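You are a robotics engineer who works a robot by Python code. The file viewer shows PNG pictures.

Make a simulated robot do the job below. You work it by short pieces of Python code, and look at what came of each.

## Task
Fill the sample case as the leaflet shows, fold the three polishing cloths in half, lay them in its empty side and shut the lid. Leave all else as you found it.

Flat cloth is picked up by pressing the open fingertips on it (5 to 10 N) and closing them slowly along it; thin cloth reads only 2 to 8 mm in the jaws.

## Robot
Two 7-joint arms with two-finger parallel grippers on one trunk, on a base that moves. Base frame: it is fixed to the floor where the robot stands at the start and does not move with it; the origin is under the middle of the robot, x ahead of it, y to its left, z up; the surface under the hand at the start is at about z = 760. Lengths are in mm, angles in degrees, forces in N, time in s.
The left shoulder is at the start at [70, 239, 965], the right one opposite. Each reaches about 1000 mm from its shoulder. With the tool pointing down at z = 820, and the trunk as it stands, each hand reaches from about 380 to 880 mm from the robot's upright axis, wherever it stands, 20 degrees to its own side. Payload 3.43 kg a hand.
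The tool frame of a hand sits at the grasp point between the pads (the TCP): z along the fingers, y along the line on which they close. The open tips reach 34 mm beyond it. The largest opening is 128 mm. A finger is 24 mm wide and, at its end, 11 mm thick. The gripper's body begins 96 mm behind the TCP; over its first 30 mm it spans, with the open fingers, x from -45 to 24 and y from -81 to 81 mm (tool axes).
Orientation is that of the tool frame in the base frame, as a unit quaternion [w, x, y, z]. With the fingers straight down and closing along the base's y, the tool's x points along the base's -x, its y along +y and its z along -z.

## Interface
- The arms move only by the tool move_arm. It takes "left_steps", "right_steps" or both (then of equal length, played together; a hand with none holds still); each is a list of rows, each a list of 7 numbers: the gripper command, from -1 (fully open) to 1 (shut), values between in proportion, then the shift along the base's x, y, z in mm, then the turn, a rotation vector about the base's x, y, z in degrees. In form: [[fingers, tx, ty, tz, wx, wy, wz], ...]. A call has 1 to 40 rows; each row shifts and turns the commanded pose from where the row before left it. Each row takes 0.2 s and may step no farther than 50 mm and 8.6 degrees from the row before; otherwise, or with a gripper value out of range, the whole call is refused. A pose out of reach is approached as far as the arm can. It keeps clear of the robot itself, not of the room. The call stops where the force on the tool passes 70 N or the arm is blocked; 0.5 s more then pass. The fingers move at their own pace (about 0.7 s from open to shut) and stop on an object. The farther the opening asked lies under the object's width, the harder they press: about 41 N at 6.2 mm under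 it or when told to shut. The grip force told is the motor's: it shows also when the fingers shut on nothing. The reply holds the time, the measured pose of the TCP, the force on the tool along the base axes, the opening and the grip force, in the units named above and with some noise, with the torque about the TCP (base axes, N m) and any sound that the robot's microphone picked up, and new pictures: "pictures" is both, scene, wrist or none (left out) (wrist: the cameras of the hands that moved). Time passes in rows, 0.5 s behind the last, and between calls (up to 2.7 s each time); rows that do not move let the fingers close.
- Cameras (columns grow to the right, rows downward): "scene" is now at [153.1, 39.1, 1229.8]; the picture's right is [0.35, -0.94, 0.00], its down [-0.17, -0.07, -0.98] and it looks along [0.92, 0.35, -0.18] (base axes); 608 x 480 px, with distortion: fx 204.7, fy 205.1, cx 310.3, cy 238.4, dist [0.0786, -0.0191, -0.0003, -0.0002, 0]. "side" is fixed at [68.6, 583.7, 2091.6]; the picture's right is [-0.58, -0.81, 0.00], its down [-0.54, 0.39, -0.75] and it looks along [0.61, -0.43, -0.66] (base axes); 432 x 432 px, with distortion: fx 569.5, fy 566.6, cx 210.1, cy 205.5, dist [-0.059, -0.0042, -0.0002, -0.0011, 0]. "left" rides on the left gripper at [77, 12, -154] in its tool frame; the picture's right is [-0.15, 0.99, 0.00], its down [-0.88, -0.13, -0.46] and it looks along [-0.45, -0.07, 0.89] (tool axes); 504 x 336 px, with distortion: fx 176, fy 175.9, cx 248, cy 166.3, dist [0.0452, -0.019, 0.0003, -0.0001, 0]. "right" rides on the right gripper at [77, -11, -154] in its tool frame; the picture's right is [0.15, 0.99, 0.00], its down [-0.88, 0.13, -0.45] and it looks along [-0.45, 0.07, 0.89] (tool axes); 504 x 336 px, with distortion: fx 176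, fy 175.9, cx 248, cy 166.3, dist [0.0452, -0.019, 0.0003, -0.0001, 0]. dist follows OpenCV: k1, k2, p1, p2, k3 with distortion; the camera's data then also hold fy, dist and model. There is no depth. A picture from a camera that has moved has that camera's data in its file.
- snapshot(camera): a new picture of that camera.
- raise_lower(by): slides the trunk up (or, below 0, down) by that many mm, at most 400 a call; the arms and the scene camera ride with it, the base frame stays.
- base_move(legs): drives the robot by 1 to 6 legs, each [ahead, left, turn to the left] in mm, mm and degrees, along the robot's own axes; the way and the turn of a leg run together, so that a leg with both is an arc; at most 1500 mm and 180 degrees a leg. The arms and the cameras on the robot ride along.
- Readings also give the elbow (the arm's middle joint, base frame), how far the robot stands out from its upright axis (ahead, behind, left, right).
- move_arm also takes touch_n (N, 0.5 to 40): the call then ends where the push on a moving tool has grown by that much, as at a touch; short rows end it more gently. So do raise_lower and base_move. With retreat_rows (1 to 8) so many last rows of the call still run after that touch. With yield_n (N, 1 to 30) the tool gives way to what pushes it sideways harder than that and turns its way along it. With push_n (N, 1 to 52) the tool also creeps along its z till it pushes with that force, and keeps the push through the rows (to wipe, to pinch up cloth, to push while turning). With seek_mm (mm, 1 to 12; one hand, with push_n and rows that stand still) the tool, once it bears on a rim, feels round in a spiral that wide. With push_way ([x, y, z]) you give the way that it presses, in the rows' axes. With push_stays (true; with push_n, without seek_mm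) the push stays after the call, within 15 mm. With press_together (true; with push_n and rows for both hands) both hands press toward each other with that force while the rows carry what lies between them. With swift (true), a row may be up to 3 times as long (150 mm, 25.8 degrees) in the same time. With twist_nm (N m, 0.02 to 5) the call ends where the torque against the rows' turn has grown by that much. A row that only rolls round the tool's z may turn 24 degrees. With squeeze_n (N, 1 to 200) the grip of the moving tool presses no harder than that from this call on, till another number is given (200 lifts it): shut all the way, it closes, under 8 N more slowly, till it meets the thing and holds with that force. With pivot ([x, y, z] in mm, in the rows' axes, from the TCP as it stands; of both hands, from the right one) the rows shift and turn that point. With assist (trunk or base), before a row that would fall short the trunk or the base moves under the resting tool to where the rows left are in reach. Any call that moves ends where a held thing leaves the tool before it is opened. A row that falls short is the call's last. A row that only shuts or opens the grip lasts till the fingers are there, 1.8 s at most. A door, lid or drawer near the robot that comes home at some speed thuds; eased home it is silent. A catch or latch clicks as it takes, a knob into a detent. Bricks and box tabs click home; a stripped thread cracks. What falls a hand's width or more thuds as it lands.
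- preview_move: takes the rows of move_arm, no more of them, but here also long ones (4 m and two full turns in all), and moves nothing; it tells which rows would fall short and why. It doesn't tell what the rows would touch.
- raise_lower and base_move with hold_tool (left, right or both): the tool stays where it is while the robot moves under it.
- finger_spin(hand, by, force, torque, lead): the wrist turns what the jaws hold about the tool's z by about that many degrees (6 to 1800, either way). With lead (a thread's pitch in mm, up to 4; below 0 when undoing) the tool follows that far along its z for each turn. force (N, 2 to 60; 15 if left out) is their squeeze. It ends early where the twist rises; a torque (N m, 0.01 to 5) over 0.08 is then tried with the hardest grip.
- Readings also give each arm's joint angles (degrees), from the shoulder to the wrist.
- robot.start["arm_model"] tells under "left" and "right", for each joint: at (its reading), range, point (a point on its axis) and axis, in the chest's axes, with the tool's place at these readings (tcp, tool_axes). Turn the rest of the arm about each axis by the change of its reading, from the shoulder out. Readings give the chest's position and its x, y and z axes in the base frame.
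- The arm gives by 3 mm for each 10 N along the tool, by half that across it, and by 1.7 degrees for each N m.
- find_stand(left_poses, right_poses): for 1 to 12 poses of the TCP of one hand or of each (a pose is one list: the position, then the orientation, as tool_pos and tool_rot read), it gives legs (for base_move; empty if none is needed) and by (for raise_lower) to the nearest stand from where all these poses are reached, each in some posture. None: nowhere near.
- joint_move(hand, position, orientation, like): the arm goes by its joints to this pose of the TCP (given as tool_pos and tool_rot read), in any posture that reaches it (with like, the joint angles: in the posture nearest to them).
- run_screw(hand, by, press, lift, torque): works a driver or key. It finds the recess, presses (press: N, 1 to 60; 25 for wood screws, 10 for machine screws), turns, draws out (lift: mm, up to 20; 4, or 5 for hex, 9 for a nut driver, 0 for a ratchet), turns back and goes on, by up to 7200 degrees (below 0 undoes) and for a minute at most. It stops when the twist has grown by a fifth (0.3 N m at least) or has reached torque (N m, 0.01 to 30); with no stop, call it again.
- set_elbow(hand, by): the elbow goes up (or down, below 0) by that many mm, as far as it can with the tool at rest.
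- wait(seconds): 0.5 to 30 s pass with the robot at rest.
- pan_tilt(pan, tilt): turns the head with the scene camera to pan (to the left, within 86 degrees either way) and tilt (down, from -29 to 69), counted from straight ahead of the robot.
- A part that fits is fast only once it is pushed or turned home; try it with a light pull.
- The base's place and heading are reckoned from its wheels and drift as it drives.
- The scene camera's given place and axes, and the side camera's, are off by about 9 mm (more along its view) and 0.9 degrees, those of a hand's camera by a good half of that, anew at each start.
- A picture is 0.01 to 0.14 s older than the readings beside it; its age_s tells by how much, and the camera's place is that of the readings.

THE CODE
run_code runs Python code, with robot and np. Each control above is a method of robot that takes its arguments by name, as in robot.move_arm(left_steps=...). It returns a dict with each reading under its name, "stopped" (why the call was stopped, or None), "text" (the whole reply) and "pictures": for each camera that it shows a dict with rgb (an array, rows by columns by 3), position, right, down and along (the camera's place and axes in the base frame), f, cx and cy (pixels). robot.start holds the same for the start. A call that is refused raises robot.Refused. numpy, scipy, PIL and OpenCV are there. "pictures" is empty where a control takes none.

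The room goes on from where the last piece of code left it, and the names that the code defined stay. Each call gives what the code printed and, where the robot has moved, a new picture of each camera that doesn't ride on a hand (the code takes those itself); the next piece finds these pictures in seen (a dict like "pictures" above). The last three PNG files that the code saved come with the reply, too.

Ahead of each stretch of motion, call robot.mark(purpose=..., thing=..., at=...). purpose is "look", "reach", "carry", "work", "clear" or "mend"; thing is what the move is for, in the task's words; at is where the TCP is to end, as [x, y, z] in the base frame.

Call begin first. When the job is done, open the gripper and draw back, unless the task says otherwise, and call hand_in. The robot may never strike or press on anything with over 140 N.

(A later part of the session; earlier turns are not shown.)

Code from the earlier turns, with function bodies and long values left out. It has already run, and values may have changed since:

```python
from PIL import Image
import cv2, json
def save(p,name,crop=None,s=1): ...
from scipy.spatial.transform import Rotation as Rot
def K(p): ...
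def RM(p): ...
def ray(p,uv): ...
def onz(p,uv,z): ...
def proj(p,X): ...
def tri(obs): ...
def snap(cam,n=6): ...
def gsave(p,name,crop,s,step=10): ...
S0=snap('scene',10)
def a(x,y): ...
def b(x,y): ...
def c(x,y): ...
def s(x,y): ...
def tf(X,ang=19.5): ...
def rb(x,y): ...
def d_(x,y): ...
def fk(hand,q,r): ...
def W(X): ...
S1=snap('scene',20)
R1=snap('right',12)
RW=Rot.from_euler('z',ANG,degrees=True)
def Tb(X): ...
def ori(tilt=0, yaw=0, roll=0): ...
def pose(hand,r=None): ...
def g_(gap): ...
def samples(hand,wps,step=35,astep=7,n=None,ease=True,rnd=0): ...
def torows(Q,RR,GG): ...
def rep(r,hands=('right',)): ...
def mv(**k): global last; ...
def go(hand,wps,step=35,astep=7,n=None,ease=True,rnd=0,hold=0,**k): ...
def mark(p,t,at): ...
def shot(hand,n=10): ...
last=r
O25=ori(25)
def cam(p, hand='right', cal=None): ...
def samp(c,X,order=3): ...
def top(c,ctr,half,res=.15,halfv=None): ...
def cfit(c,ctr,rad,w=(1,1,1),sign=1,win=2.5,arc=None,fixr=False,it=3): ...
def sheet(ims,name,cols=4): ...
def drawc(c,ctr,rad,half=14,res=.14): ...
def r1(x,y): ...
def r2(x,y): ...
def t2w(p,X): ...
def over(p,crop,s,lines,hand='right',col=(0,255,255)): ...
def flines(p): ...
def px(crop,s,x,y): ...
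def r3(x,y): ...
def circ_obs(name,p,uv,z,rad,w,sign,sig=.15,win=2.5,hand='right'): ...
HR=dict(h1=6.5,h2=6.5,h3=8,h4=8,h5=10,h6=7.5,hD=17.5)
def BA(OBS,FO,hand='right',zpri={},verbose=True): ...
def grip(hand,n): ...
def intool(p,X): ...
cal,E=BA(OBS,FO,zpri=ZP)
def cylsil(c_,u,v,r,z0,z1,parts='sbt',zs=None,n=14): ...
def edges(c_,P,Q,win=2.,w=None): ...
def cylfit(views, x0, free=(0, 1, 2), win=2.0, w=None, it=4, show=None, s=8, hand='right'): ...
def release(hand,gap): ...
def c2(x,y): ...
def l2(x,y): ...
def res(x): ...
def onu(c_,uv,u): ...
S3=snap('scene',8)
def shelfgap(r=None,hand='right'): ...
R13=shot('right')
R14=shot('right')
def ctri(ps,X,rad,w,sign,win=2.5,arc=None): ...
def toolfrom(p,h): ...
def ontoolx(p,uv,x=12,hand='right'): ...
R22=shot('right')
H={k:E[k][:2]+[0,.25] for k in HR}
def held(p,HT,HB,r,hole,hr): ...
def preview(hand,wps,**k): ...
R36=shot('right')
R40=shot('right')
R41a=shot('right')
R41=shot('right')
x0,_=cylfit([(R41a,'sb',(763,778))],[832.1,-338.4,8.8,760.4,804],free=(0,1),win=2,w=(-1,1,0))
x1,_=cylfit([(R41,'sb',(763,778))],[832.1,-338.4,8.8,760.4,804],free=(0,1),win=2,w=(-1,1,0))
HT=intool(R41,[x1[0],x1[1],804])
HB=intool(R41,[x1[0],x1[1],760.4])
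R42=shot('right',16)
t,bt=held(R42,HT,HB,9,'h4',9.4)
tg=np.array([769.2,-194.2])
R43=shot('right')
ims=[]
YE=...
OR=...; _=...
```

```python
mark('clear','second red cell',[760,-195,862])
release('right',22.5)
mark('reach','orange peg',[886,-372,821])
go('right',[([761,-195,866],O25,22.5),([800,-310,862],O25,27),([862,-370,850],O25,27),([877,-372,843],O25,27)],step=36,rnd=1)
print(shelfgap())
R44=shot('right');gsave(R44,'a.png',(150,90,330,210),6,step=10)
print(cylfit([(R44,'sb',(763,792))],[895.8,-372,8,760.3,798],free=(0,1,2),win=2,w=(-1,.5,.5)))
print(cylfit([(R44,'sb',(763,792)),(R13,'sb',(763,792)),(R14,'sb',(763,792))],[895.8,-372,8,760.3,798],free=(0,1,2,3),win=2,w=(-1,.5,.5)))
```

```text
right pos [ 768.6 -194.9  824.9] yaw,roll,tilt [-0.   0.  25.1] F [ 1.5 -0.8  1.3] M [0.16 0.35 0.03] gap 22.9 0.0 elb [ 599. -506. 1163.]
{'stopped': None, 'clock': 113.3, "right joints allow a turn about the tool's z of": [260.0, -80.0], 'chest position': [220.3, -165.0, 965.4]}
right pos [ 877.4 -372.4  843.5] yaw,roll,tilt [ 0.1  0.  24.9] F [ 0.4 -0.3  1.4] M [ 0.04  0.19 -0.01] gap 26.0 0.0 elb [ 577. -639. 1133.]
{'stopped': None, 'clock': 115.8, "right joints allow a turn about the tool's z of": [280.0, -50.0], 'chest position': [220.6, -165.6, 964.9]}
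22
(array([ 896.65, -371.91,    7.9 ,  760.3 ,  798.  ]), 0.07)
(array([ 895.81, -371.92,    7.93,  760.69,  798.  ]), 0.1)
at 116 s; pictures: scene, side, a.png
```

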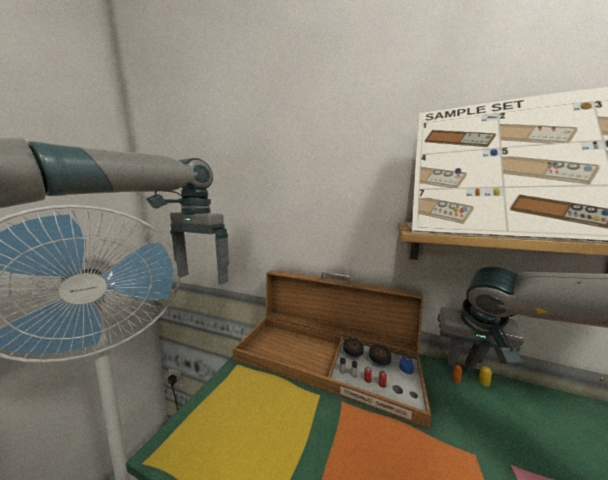

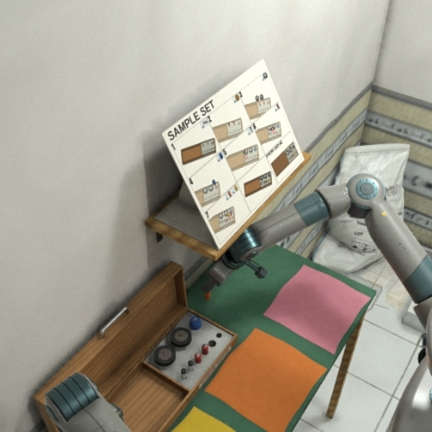

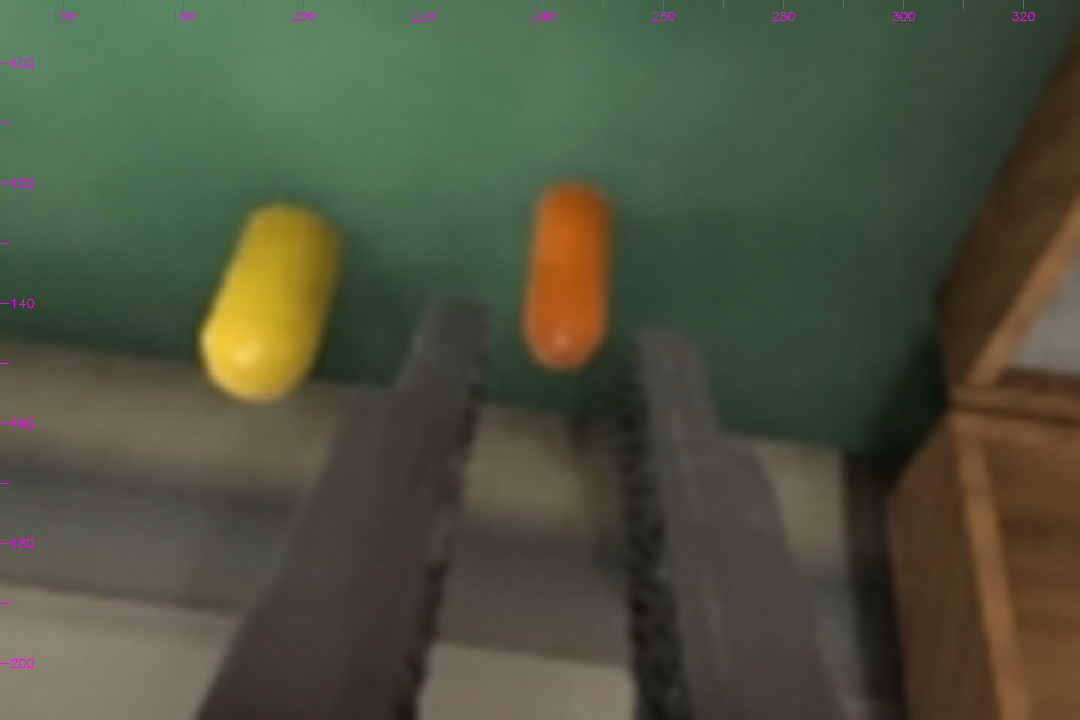

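```python
go('right',[([884,-371.9,832],O25,26),([887,-371.9,820],O25,26)],step=12)
R45a=shot('right')
grip('right',16)
R45=shot('right')
x0,_=cylfit([(R45a,'sb',(763,778))],[896.2,-371.9,7.9,760.6,798],free=(0,1),win=2,w=(-1,.5,.5));x1,_=cylfit([(R45,'sb',(763,778))],[896.2,-371.9,7.9,760.6,798],free=(0,1),win=2,w=(-1,.5,.5));print(x0,x1)
HT=intool(R45,[x1[0],x1[1],798]);HB=intool(R45,[x1[0],x1[1],760.6]);print(HT,HB)
tg=H['h6']-[.25,0]-O25.apply(HB)[:2];print(tg)
mark('carry','orange peg',[*tg,829])
go('right',[([868,-368,838],O25),([815,-335,862],O25),([778,-280,865],O25),([*tg,852],O25)],step=30,rnd=1)
R46=shot('right',16)
t,bt=held(R46,HT,HB,9,'h6',8.4)
for k in('h5',): print(k,cfit(cam(R46),E[k],HR[k]+1.2,(1,1,1),1)[0][:2]-H[k])
print(cylfit([(R46,'sb',(bt[2]+8,bt[2]+20))],[*bt[:2],7.9,bt[2],t[2]],free=(0,1),win=1.6,w=(-1,.5,.5)))
Image.fromarray(over(R46,(205,105,285,175),12,[[q] for q in cylsil(cam(R46),*bt[:2],7.8,bt[2],t[2],'sb')[0]])).save('b.png')
```

```text
right pos [ 887.  -371.2  819.9] yaw,roll,tilt [-0.   0.1 24.9] F [ 0.8 -0.5  1.2] M [0.09 0.19 0.  ] gap 26.0 0.0 elb [ 586. -634. 1118.]
{'stopped': None, 'clock': 117.2, "right joints allow a turn about the tool's z of": [280.0, -60.0], 'chest position': [220.6, -165.6, 964.9]}
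right pos [ 887.5 -371.1  819.9] yaw,roll,tilt [ 0.1 -0.1 24.8] F [ 1.1 -0.9  1. ] M [0.16 0.23 0.04] gap 14.8 14.3 elb [ 586. -633. 1118.]
{'stopped': None, 'clock': 118.1, "right joints allow a turn about the tool's z of": [280.0, -60.0], 'chest position': [220.6, -165.6, 964.9]}
[ 895.9  -371.81    7.9   760.6   798.  ] [ 896.38 -371.22    7.9   760.6   798.  ]
[ 1.18759441 -0.15291433 23.58388948] [16.90155302 -0.11099447 57.52250683]
[ 771.60497952 -261.41490394]
right pos [ 771.1 -262.1  851.8] yaw,roll,tilt [-0.   0.  25.2] F [ 1.4 -1.   0.7] M [0.19 0.28 0.06] gap 14.8 14.3 elb [ 581. -573. 1174.]
{'stopped': None, 'clock': 120.4, "right joints allow a turn about the tool's z of": [260.0, -80.0], 'chest position': [220.3, -165.2, 965.5]}
pred top [ 780.09 -262.3   829.95] bottom [ 780.32 -262.25  792.56]
hole [ 780.25 -261.34  784.7 ] nominal [ 780.85 -261.53]
h5 [-0.42749767 -0.15619882]
(array([ 780.  , -262.32,    7.9 ,  792.56,  829.95]), 0.3)
at 120 s; pictures: scene, side, b.png
```

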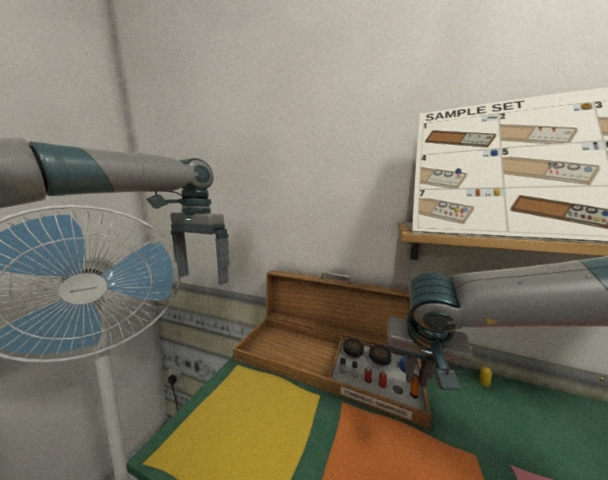

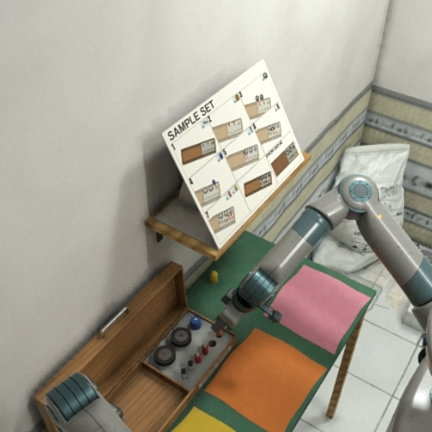

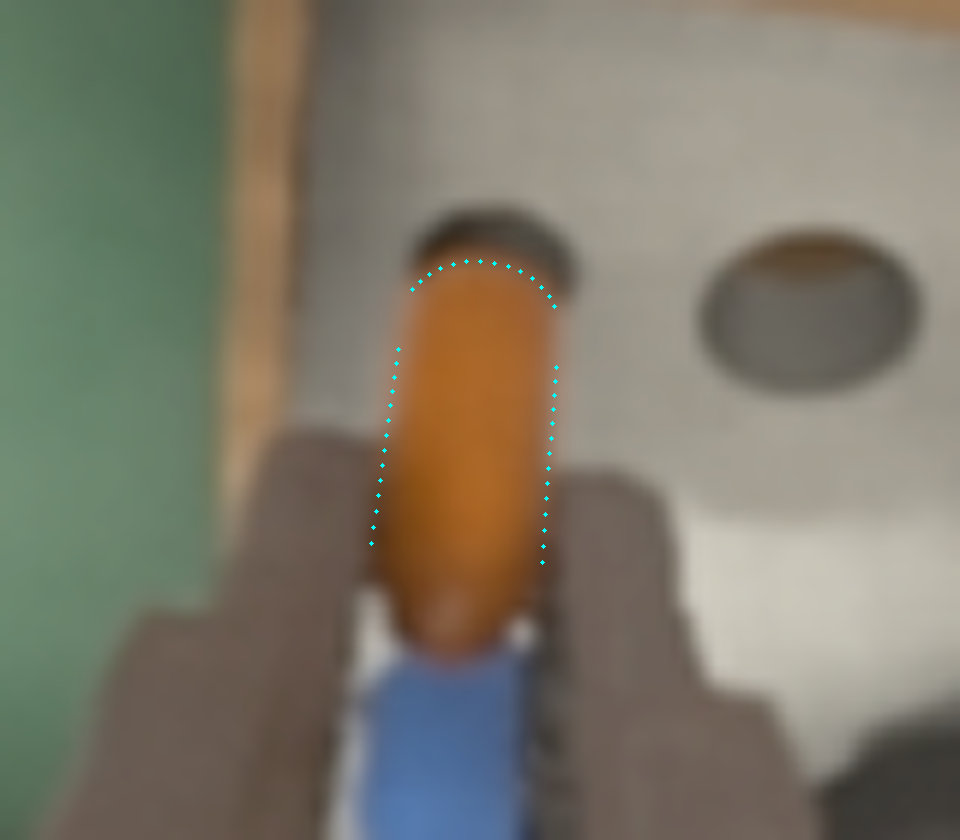

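```python
tg=np.array([771.3,-261.3])
go('right',[([*tg,848],O25),([*tg,829.5],O25)],step=3.5,ease=False,touch_n=4)
R47=shot('right');gsave(R47,'a.png',(200,100,290,180),8,step=10)
```

```text
right pos [ 771.  -260.7  844.5] yaw,roll,tilt [ 0.1 -0.1 25.2] F [ 1.4 -1.4  0.8] M [-0.01  0.3  -0.02] gap 14.8 14.5 elb [ 584. -571. 1170.]
{'stopped': "stopped in row 5 (right hand): the force on the tool changed by as much as was asked; the commanded pose now lies on the row's line, as far along as the tool got", 'clock': 121.8, "right joints allow a turn about the tool's z of": [260.0, -80.0], 'chest position': [220.3, -165.4, 965.5], 'stopped in row 5 (right hand)': "the force on the tool changed by as much as was asked; the commanded pose now lies on the row's line, as far along as the tool got"}
at 122 s; pictures: scene, side, a.png
```

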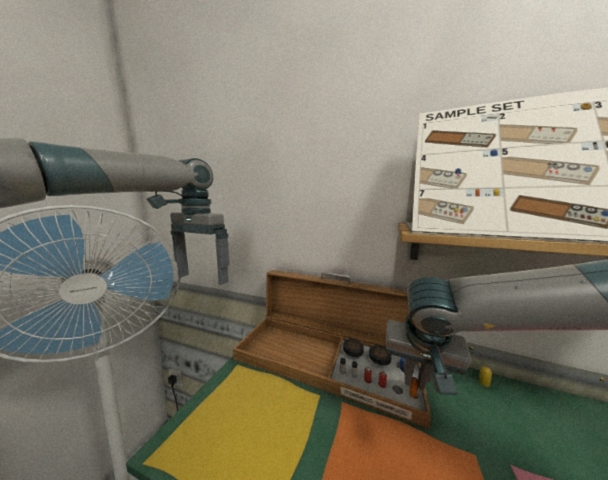

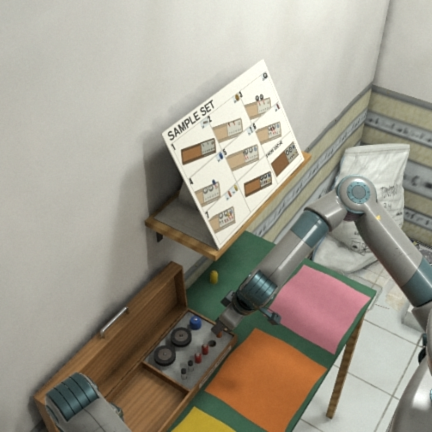

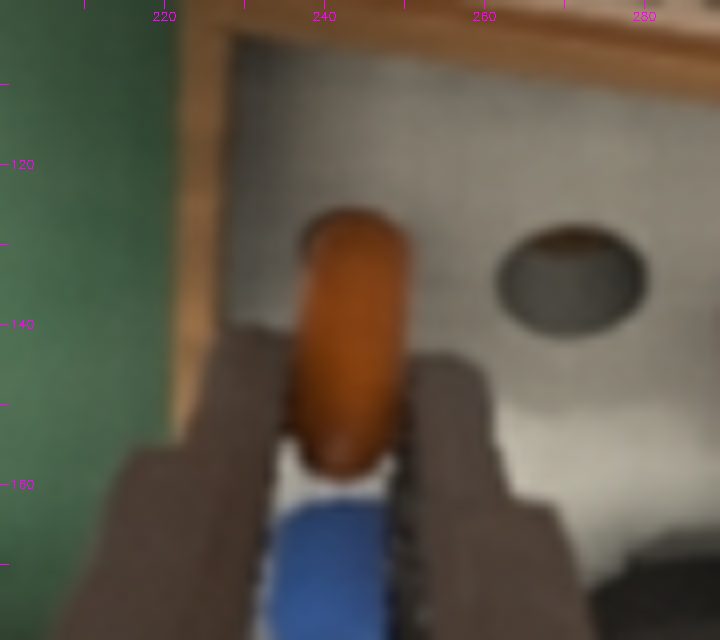

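```python
t,bt=held(R47,HT,HB,9,'h6',8.4)
print(cylfit([(R47,'sb',(bt[2]+8,bt[2]+20))],[*bt[:2],7.9,bt[2],t[2]],free=(0,1),win=1.6,w=(-1,.5,.5)))
print(cfit(cam(R47),E['h5'],11.3,(1,1,1),1)[0][:2]-H['h5'])
tg=np.array([771.1,-261.5])
go('right',[([*tg,844.5],O25),([*tg,829.5],O25)],step=2,ease=False,touch_n=5)
R48=shot('right');gsave(R48,'a.png',(200,100,290,180),8,step=10)
```

```text
pred top [ 779.95 -260.91  822.65] bottom [ 780.17 -260.95  785.25]
hole [ 780.32 -261.86  784.7 ] nominal [ 780.85 -261.53]
(array([ 780.82, -260.97,    7.9 ,  785.25,  822.65]), 0.25)
[-0.07248271 -0.16743149]
right pos [ 771.6 -261.4  830.2] yaw,roll,tilt [ 0.   0.3 25. ] F [ 0.6 -0.6  1.3] M [0.11 0.21 0.04] gap 14.8 14.7 elb [ 588. -572. 1161.]
{'stopped': None, 'clock': 123.8, "right joints allow a turn about the tool's z of": [260.0, -80.0], 'chest position': [220.3, -165.3, 965.5]}
at 124 s; pictures: scene, side, a.png
```

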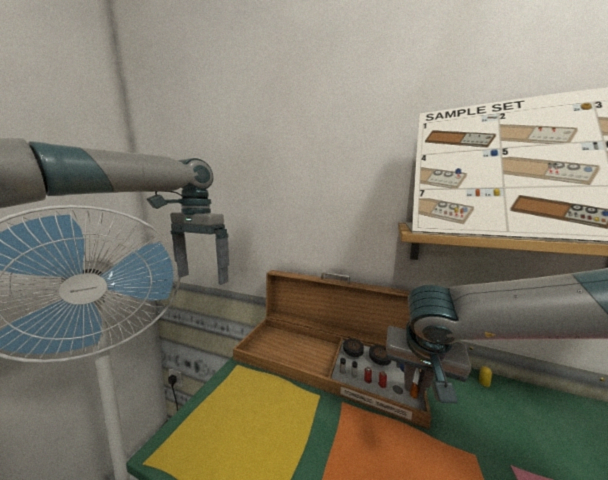

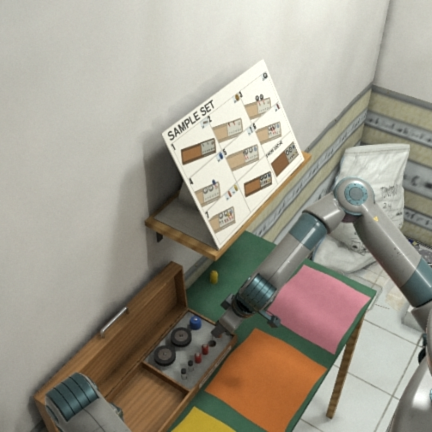

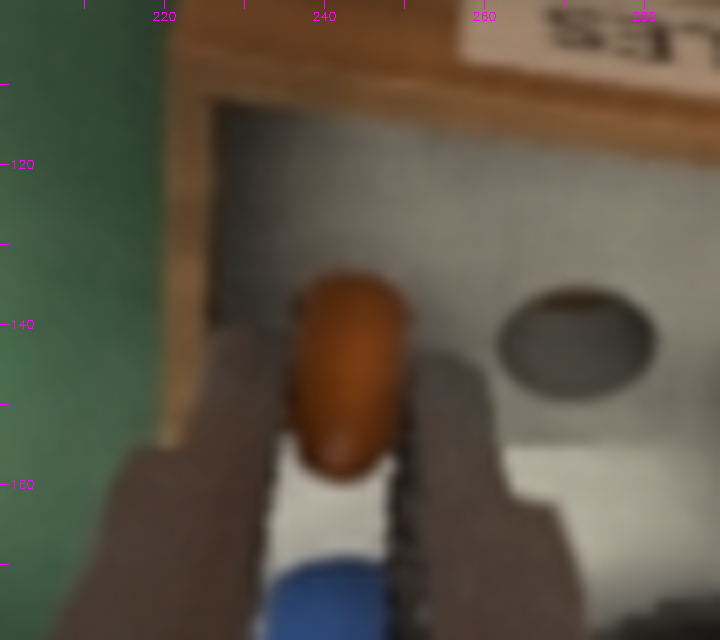

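```python
mark('clear','orange peg',[765,-261.5,860])
release('right',21)
mark('reach','yellow peg',[907.5,-435,819])
go('right',[([766,-261.5,864],O25,21),([800,-340,858],O25,31),([880,-432,845],O25,31),([897,-435,841],O25,31)],step=36,rnd=1)
print(shelfgap())
R49=shot('right');gsave(R49,'a.png',(150,90,330,210),6,step=10)
print(cylfit([(R49,'sb',(763,790))],[916.8,-435,10.9,760.5,796],free=(0,1,2),win=2,w=(-1,-.5,.5)))
print(cylfit([(R49,'sb',(763,790)),(R44,'sb',(763,790)),(R14,'sb',(763,790))],[916.8,-435,10.9,760.5,796],free=(0,1,2,3),win=2,w=(-1,-.5,.5)))
```

```text
right pos [ 771.8 -261.8  829.2] yaw,roll,tilt [ 0.   0.3 24.9] F [ 0.6 -0.4  1.3] M [0.07 0.19 0.01] gap 20.8 0.0 elb [ 589. -572. 1161.]
{'stopped': None, 'clock': 124.3, "right joints allow a turn about the tool's z of": [260.0, -80.0], 'chest position': [220.3, -165.3, 965.5]}
right pos [ 897.  -435.2  841.7] yaw,roll,tilt [ 0.3 -0.2 24.8] F [ 1.3 -0.   1.3] M [ 0.03  0.33 -0.02] gap 31.7 0.1 elb [ 564. -676. 1120.]
{'stopped': None, 'clock': 126.9, "right joints allow a turn about the tool's z of": [290.0, -50.0], 'chest position': [220.7, -165.8, 965.6]}
22
(array([ 917.29, -434.8 ,   11.02,  760.5 ,  796.  ]), 0.01)
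(array([ 917.08, -434.78,   10.94,  760.49,  796.  ]), 0.1)
at 127 s; pictures: scene, side, a.png
```

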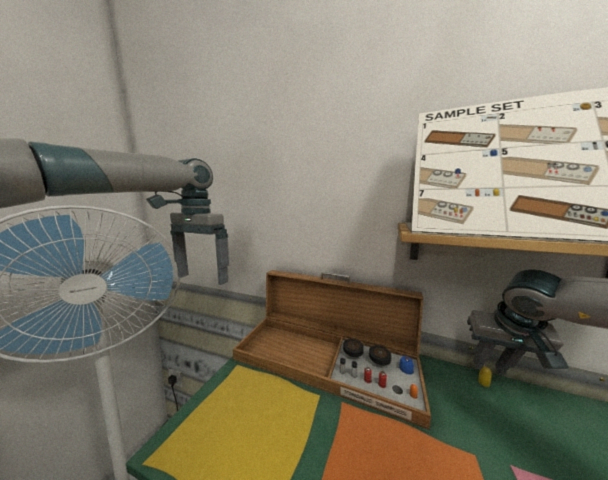

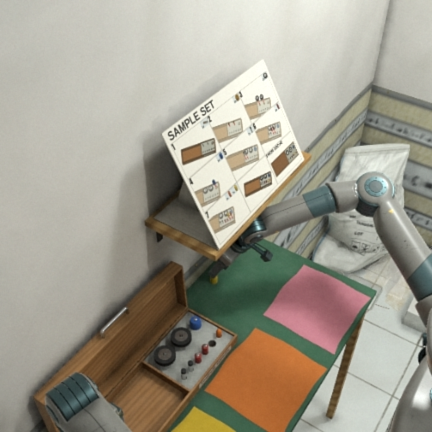

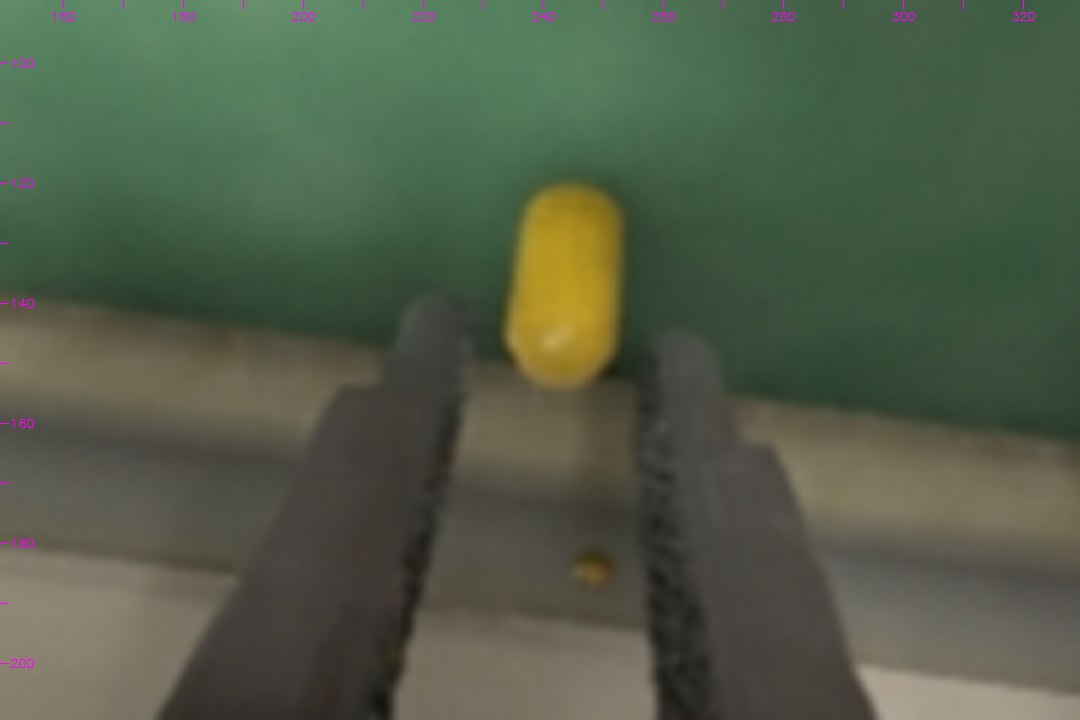

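```python
go('right',[([904,-434.8,830],O25,31.7),([908,-434.8,818],O25,31.7)],step=12)
R50a=shot('right')
grip('right',16)
R50=shot('right');w_=(-1,-.5,.5)
x0,_=cylfit([(R50a,'sb',(763,778))],[917.1,-434.8,10.95,760.5,796],free=(0,1),win=2,w=w_);x1,_=cylfit([(R50,'sb',(763,778))],[917.1,-434.8,10.95,760.5,796],free=(0,1),win=2,w=w_);print(x0,x1)
HT=intool(R50,[x1[0],x1[1],796]);HB=intool(R50,[x1[0],x1[1],760.5]);print(HT,HB)
tg=H['h5']-[.25,.15]-O25.apply(HB)[:2];print(tg)
mark('carry','yellow peg',[*tg,824])
go('right',[([885,-428,834],O25),([800,-350,868],O25),([776,-290,880],O25),([771.5,-229,878],O25),([*tg,850],O25)],step=30,rnd=1)
R51=shot('right',16)
t,bt=held(R51,HT,HB,9,'h5',11.4)
print(cylfit([(R51,'sb',(bt[2]+8,bt[2]+20))],[*bt[:2],10.9,bt[2],t[2]],free=(0,1),win=1.6,w=w_))
Image.fromarray(over(R51,(205,105,285,175),12,[[q] for q in cylsil(cam(R51),*bt[:2],10.8,bt[2],t[2],'sb')[0]])).save('b.png')
```

```text
right pos [ 908.3 -434.7  817.6] yaw,roll,tilt [-0.4 -0.2 25.3] F [ 1.1 -0.6  1.1] M [0.11 0.26 0.02] gap 31.7 0.2 elb [ 573. -671. 1106.]
{'stopped': None, 'clock': 128.4, "right joints allow a turn about the tool's z of": [290.0, -50.0], 'chest position': [220.7, -165.8, 965.6]}
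right pos [ 908.4 -434.1  817.6] yaw,roll,tilt [-0.4 -0.1 25.2] F [ 1.2 -0.5  1.5] M [0.08 0.28 0.01] gap 20.8 14.9 elb [ 573. -670. 1106.]
{'stopped': None, 'clock': 129.4, "right joints allow a turn about the tool's z of": [290.0, -50.0], 'chest position': [220.7, -165.7, 965.6]}
[ 917.06 -434.96   10.95  760.5   796.  ] [ 916.99 -434.55   10.95  760.5   796.  ]
[ 1.401767   -0.31056834 23.20887901] [16.50228365 -0.22813729 55.33702247]
[ 771.67409611 -228.3115307 ]
right pos [ 771.1 -228.5  850.3] yaw,roll,tilt [ 0.1  0.2 24.9] F [ 0.6 -0.9  0.6] M [0.16 0.16 0.05] gap 20.8 14.8 elb [ 590. -543. 1172.]
{'stopped': None, 'clock': 132.6, "right joints allow a turn about the tool's z of": [260.0, -80.0], 'chest position': [220.3, -165.2, 965.6]}
pred top [ 779.64 -228.76  828.66] bottom [ 779.46 -228.58  793.16]
hole [ 780.29 -228.4   784.7 ] nominal [ 780.35 -228.39]
(array([ 779.37, -228.44,   10.9 ,  793.16,  828.66]), 0.13)
at 133 s; pictures: scene, side, b.png
```

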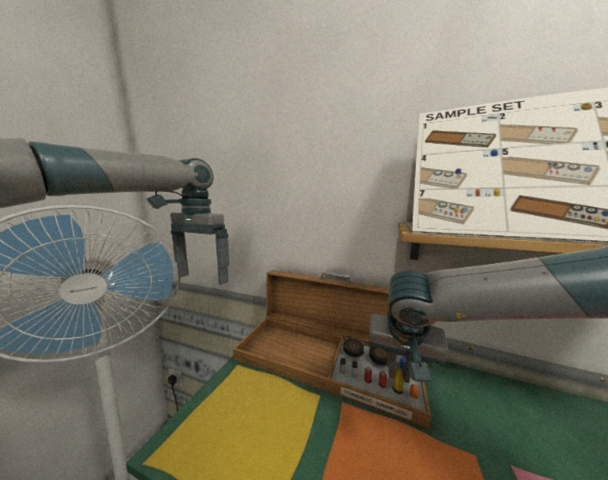

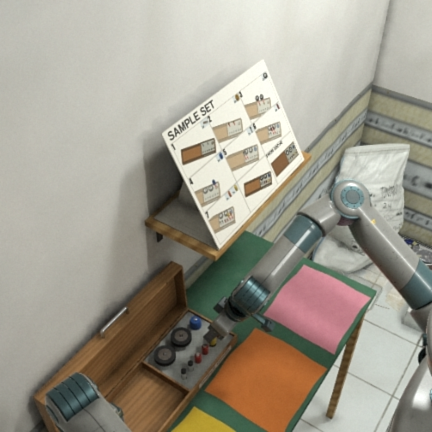

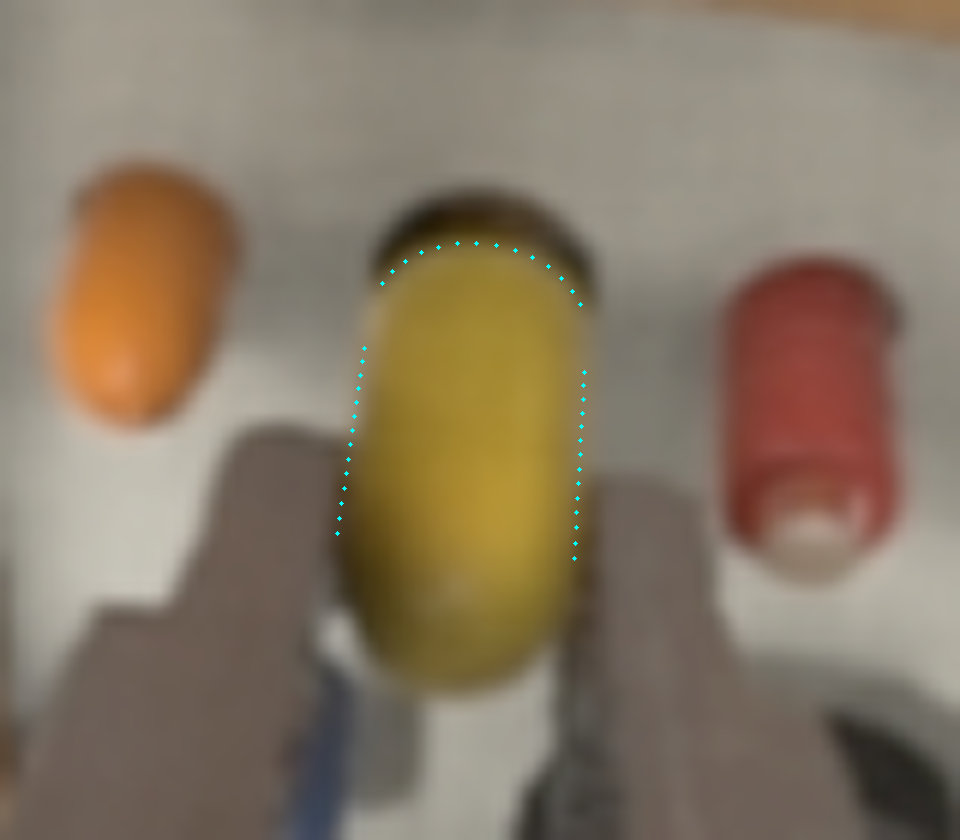

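```python
tg=np.array([771.7,-228.4])
go('right',[([*tg,846],O25),([*tg,824],O25)],step=3.5,ease=False,touch_n=4)
R52=shot('right');gsave(R52,'a.png',(200,100,290,180),8,step=10)
```

```text
right pos [ 771.8 -228.7  823.9] yaw,roll,tilt [ 0.1  0.2 24.7] F [ 0.3 -1.2  1.2] M [0.2  0.34 0.08] gap 20.8 14.7 elb [ 598. -541. 1157.]
{'stopped': None, 'clock': 134.6, "right joints allow a turn about the tool's z of": [260.0, -80.0], 'chest position': [220.2, -165.2, 965.6]}
at 135 s; pictures: scene, side, a.png
```

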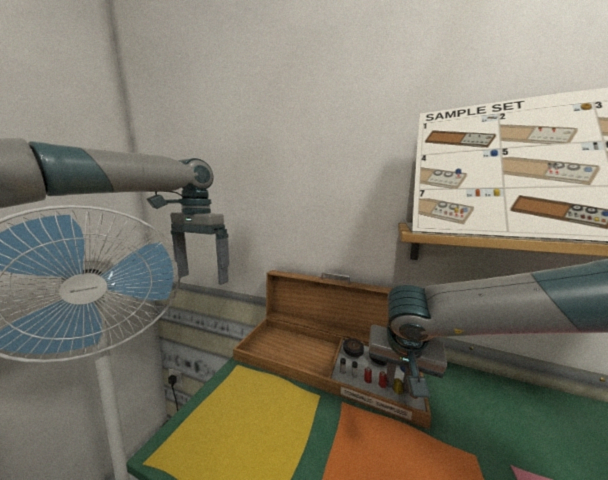

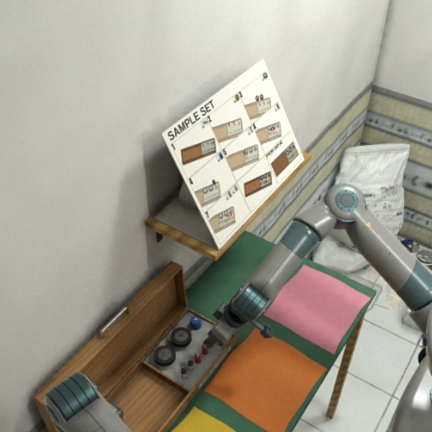

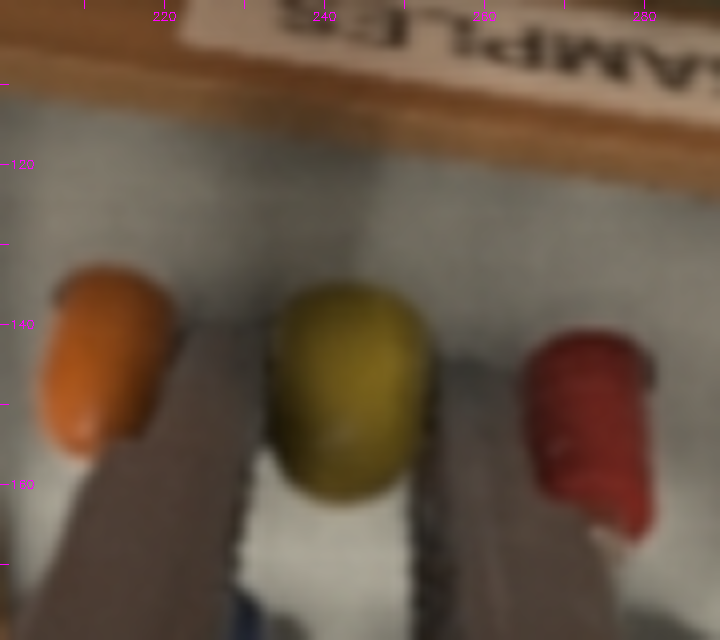

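```python
def topg(c_,ctr,hu,hv,res,name=None,step=50,marks=()):
    im=top(c_,ctr,hu,res,hv).copy()
    for u in range(int(np.ceil((ctr[0]-hu)/step))*step,int(ctr[0]+hu),step):
        y=int((ctr[0]+hu-u)/res);cv2.line(im,(0,y),(12,y),(255,255,255),1);cv2.putText(im,str(u),(14,y+4),0,.4,(255,255,255),1)
    for v in range(int(np.ceil((ctr[1]-hv)/step))*step,int(ctr[1]+hv),step):
        x=int((ctr[1]+hv-v)/res);cv2.line(im,(x,0),(x,12),(255,255,255),1);cv2.putText(im,str(v),(x-14,24),0,.4,(255,255,255),1)
    for m in marks:
        q=np.array([[(ctr[1]+hv-v)/res,(ctr[0]+hu-u)/res] for u,v in m]).round().astype(np.int32)
        if len(q)==1: cv2.circle(im,tuple(q[0].tolist()),3,(0,255,255),-1)
        else: cv2.polylines(im,[q],True,(0,255,255),1)
    if name: Image.fromarray(im).save(name)
    return im
im=topg(cam(R1),[605,-240,761.5],140,470,.65,'a.png')
hsv=cv2.cvtColor(top(cam(R1),[605,-240,761.5],140,1.,470),cv2.COLOR_RGB2HSV).astype(int);rgb=top(cam(R1),[605,-240,761.5],140,1.,470).astype(int)
m=(rgb[...,0]-rgb[...,1]>0)
for v in (-640,-540,-440,-335,-235,-140,-35,65,165):
    col=m[:,int(230-v)];ii=np.where(col[18:262])[0]+18;print(v,'far',745-ii.min(),'near',745-ii.max(),'mid',745-(ii.min()+ii.max())/2)
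for u in (500,550,603,660,705):
    row=m[int(745-u)];print(u,230-np.where(np.diff(row.astype(int))!=0)[0])
topg(cam(R1),[820,-40,793],110,280,.45,'b.png')
topg(cam(S3,'scene'),[820,-40,793],110,280,.45,'c.png');
```

```text
-640 far 724 near 484 mid 604.0
-540 far 727 near 484 mid 605.5
-440 far 727 near 498 mid 612.5
-335 far 722 near 488 mid 605.0
-235 far 727 near 494 mid 610.5
-140 far 727 near 495 mid 611.0
-35 far 718 near 487 mid 602.5
65 far 727 near 493 mid 610.0
165 far 722 near 492 mid 607.0
500 [ 227  194  -55 -103 -355 -401 -649 -685]
550 [ 227  193  -59 -104 -357 -404 -655 -688]
603 [ 227  192  -64 -105 -364 -404 -662 -689]
660 [ 229  189  -63 -110 -363 -409 -661 -690]
705 [ 229  190  -60 -108 -361 -408 -658 -689]
at 135 s; pictures: a.png, b.png, c.png
```

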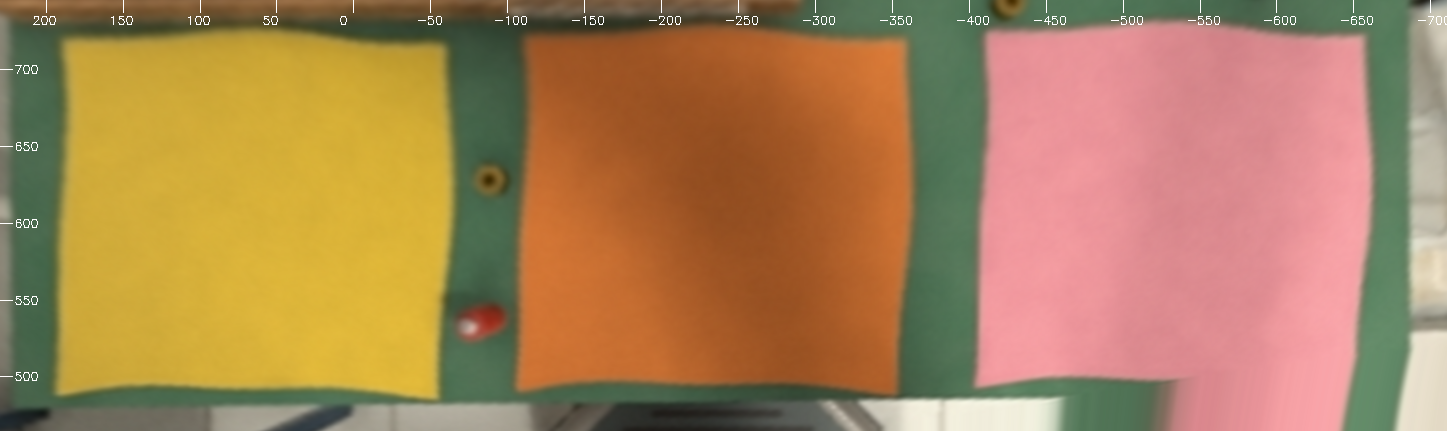

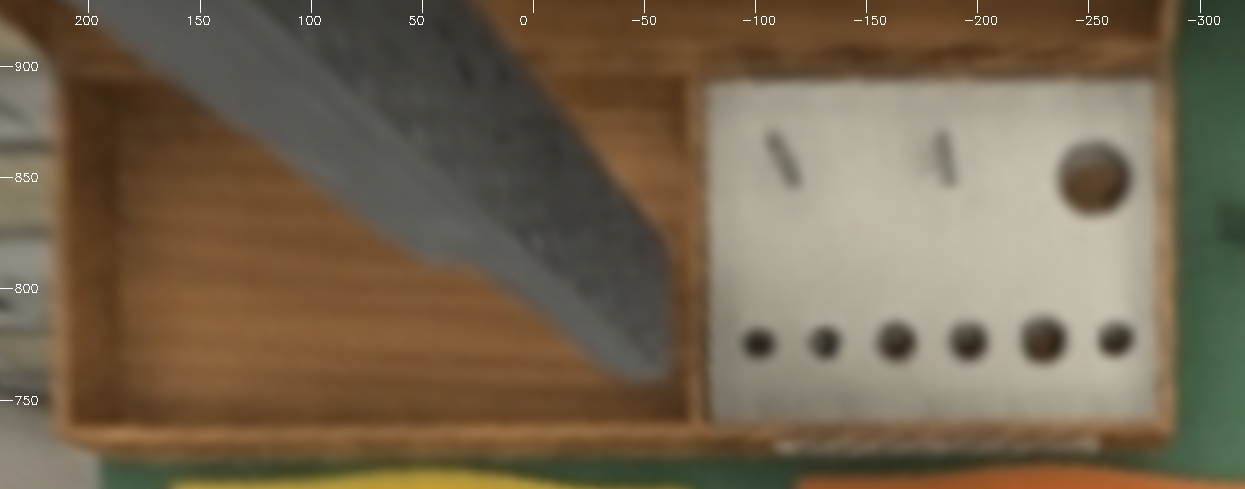

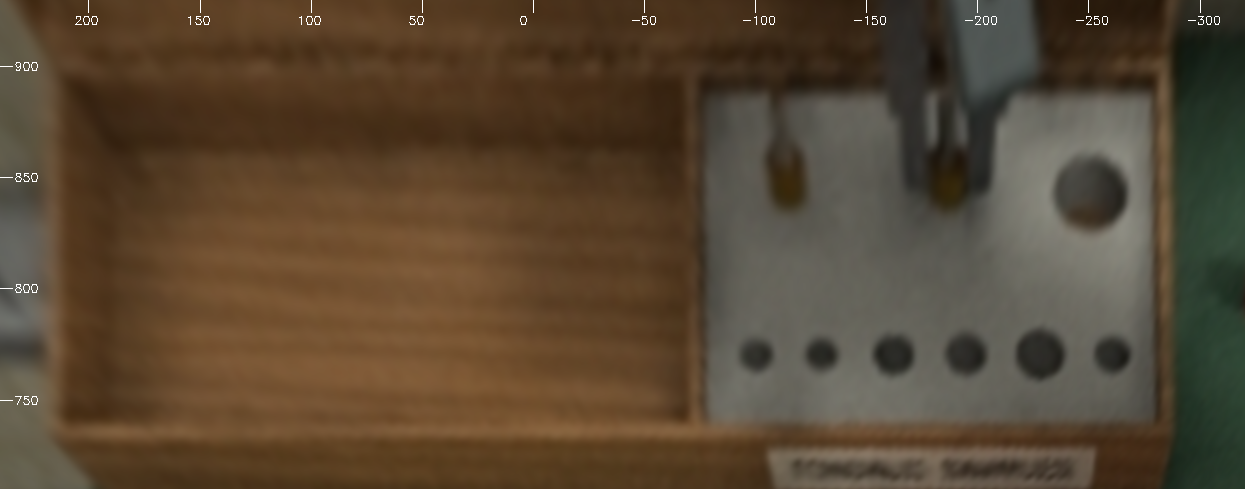

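```python
L2=snap('left',12);L2['tool']=pose('left');L2['gap']=127.9
gsave(L2,'a.png',(0,0,504,260),2.8,step=20)
gsave(R1,'b.png',(252,0,504,200),4,step=20)
print('hub',tri([(cam(S0,'s0'),(60,305)),(cam(S1,'scene'),(84,288))]))
print(last['left_joint angles'],pose('left'))
print(Tb(fk('left',last['left_joint angles'],last)[0]).round())
```

```text
hub (array([584.3, 536.7, 993. ]), [[-0.0, -0.7], [-0.1, 0.6]])
[-22.7, 132.8, 28.3, 80.5, 128.6, -94.8, 11.4] (array([ 697.33998769,  273.93567049, 1044.3       ]), Rotation.from_matrix(array([[-0.99999625, -0.00147306, -0.00230962],
                            [-0.00146929,  0.99999758, -0.00163482],
                            [ 0.00231202, -0.00163142, -0.999996  ]])))
[[ 219.  -67.  966.]
 [ 219.    9.  966.]
 [ 252.  103. 1046.]
 [ 361.  313. 1234.]
 [ 470.  317. 1263.]
 [ 693.  273. 1283.]
 [ 693.  273. 1228.]
 [ 694.  273. 1047.]]
at 135 s; pictures: a.png, b.png
```

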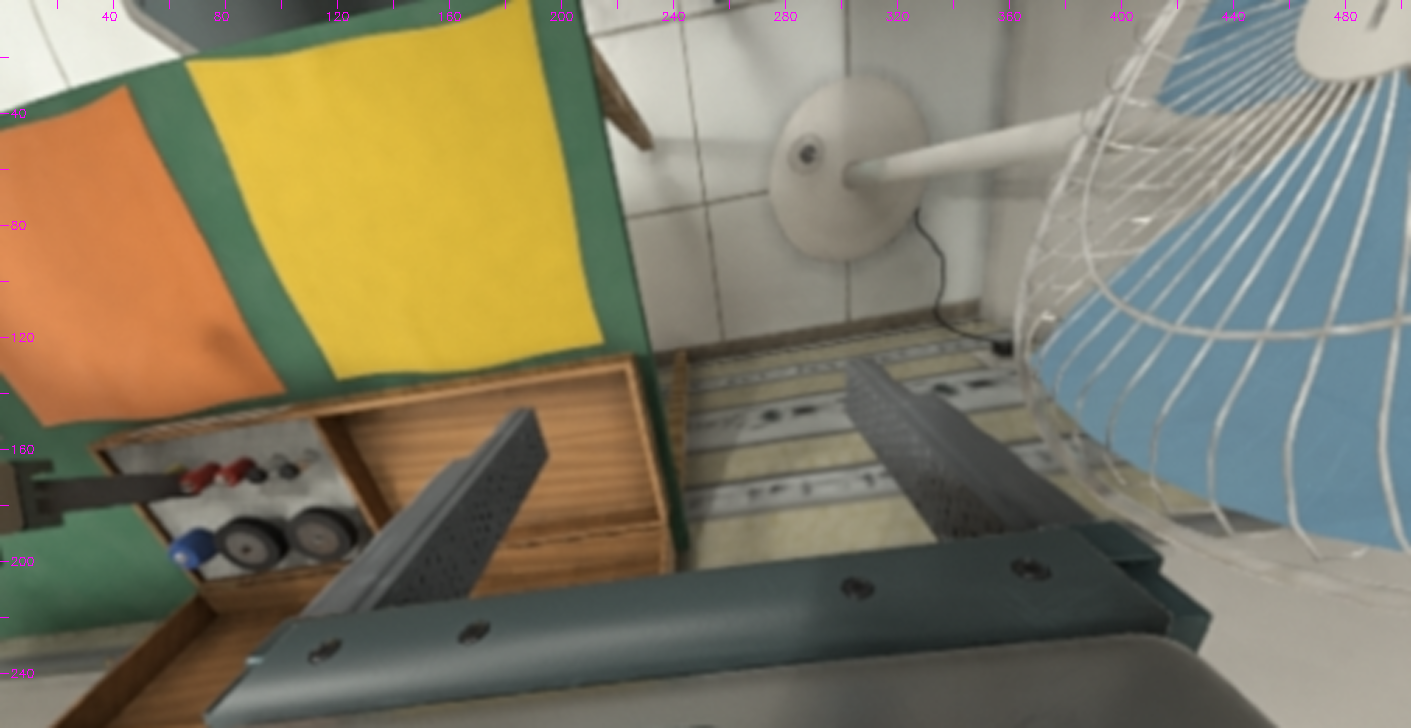

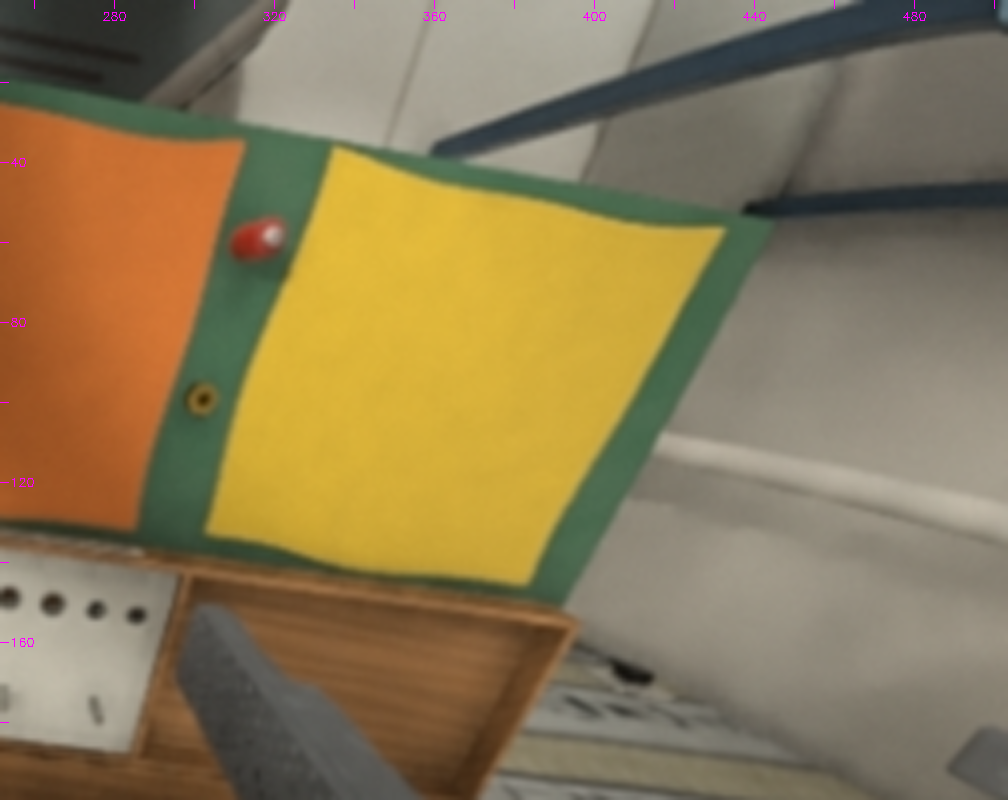

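```python
def o2(yaw,tilt=0): return Rot.from_euler('y',-tilt,degrees=True)*ori(0,yaw)
def tcp(tip,R): return np.array(tip,float)-R.apply([0,0,34.])
def longrows(hand,wps):
    p,R=pose(hand);rows=[]
    for q,Q in wps:
        q=np.array(q,float);rows.append([0.]+RW.apply(q-p).tolist()+RW.apply((Q*R.inv()).as_rotvec(degrees=True)).tolist());p,R=q,Q
    return rows
def cyc(v,vc,yaw,um):
    return [(tcp([um,v,800],o2(yaw)),o2(yaw)),(tcp([um,v,761],o2(yaw)),o2(yaw)),(tcp([um,v,900],o2(yaw,10)),o2(yaw,10)),(tcp([700,vc,905],o2(yaw,35)),o2(yaw,35)),(tcp([878,vc,900],o2(yaw,40)),o2(yaw,40)),(tcp([785,vc,785],o2(yaw,48)),o2(yaw,48)),(tcp([720,vc,860],o2(yaw,40)),o2(yaw,40))]
for yr in (90,-90):
  for yl in (-90,90):
    for nm,cv in (('yellow',65),('pink',-532)):
        Rr=[(pose('right')[0]+[-20,0,50],O25)]+cyc(cv-97,69.5-97,yr,607);Ll=[pose('left')]+cyc(cv+97,69.5+97,yl,607)
        print(yr,yl,nm,robot.preview_move(left_steps=longrows('left',Ll),right_steps=longrows('right',Rr))['text'][:700],'\n')
print(last['right_joint angles'])
```

```text
90 -90 yellow right hand would fall short: row 6, 7 (row 6: joint 7 at its end (1 is at the shoulder); short by 98.0 mm and 2.0 degrees; another posture of the arm reaches the last pose; with assist the robot looks for a place from which the rows are in reach) 

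90 -90 pink left hand would fall short: row 2, 3, 4, 5 (row 2: joint 1, 2 at its end (1 is at the shoulder); short by 347.0 mm and 42.0 degrees; another posture of the arm reaches the last pose; with assist the robot looks for a place from which the rows are in reach)
right hand would fall short: row 2, 3, 4, 5, 6, 7 (row 2: joint 7 at its end (1 is at the shoulder); short by 139.0 mm and 30.0 degrees; another posture of the arm reaches the last pose; with assist the robot looks for a place from which the rows are in reach) 

90 90 yellow right hand would fall short: row 6, 7 (row 6: joint 7 at its end (1 is at the shoulder); short by 98.0 mm and 2.0 degrees; another posture of the arm reaches the last pose; with assist the robot looks for a place from which the rows are in reach) 

90 90 pink left hand would fall short: row 2, 3, 4, 5 (row 2: joint 1, 2 at its end (1 is at the shoulder); short by 347.0 mm and 42.0 degrees; another posture of the arm reaches the last pose; with assist the robot looks for a place from which the rows are in reach)
right hand would fall short: row 2, 3, 4, 5, 6, 7 (row 2: joint 7 at its end (1 is at the shoulder); short by 139.0 mm and 30.0 degrees; another posture of the arm reaches the last pose; with assist the robot looks for a place from which the rows are in reach) 

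-90 -90 yellow every row is in reach 

-90 -90 pink left hand would fall short: row 2, 3, 4, 5 (row 2: joint 1, 2 at its end (1 is at the shoulder); short by 347.0 mm and 42.0 degrees; another posture of the arm reaches the last pose; with assist the robot looks for a place from which the rows are in reach) 

-90 90 yellow every row is in reach 

-90 90 pink left hand would fall short: row 2, 3, 4, 5 (row 2: joint 1, 2 at its end (1 is at the shoulder); short by 347.0 mm and 42.0 degrees; another posture of the arm reaches the last pose; with assist the robot looks for a place from which the rows are in reach) 

[118.7, 13.5, -114.4, 106.7, -93.5, 66.1, -86.7]
at 135 s; pictures: scene, side
```

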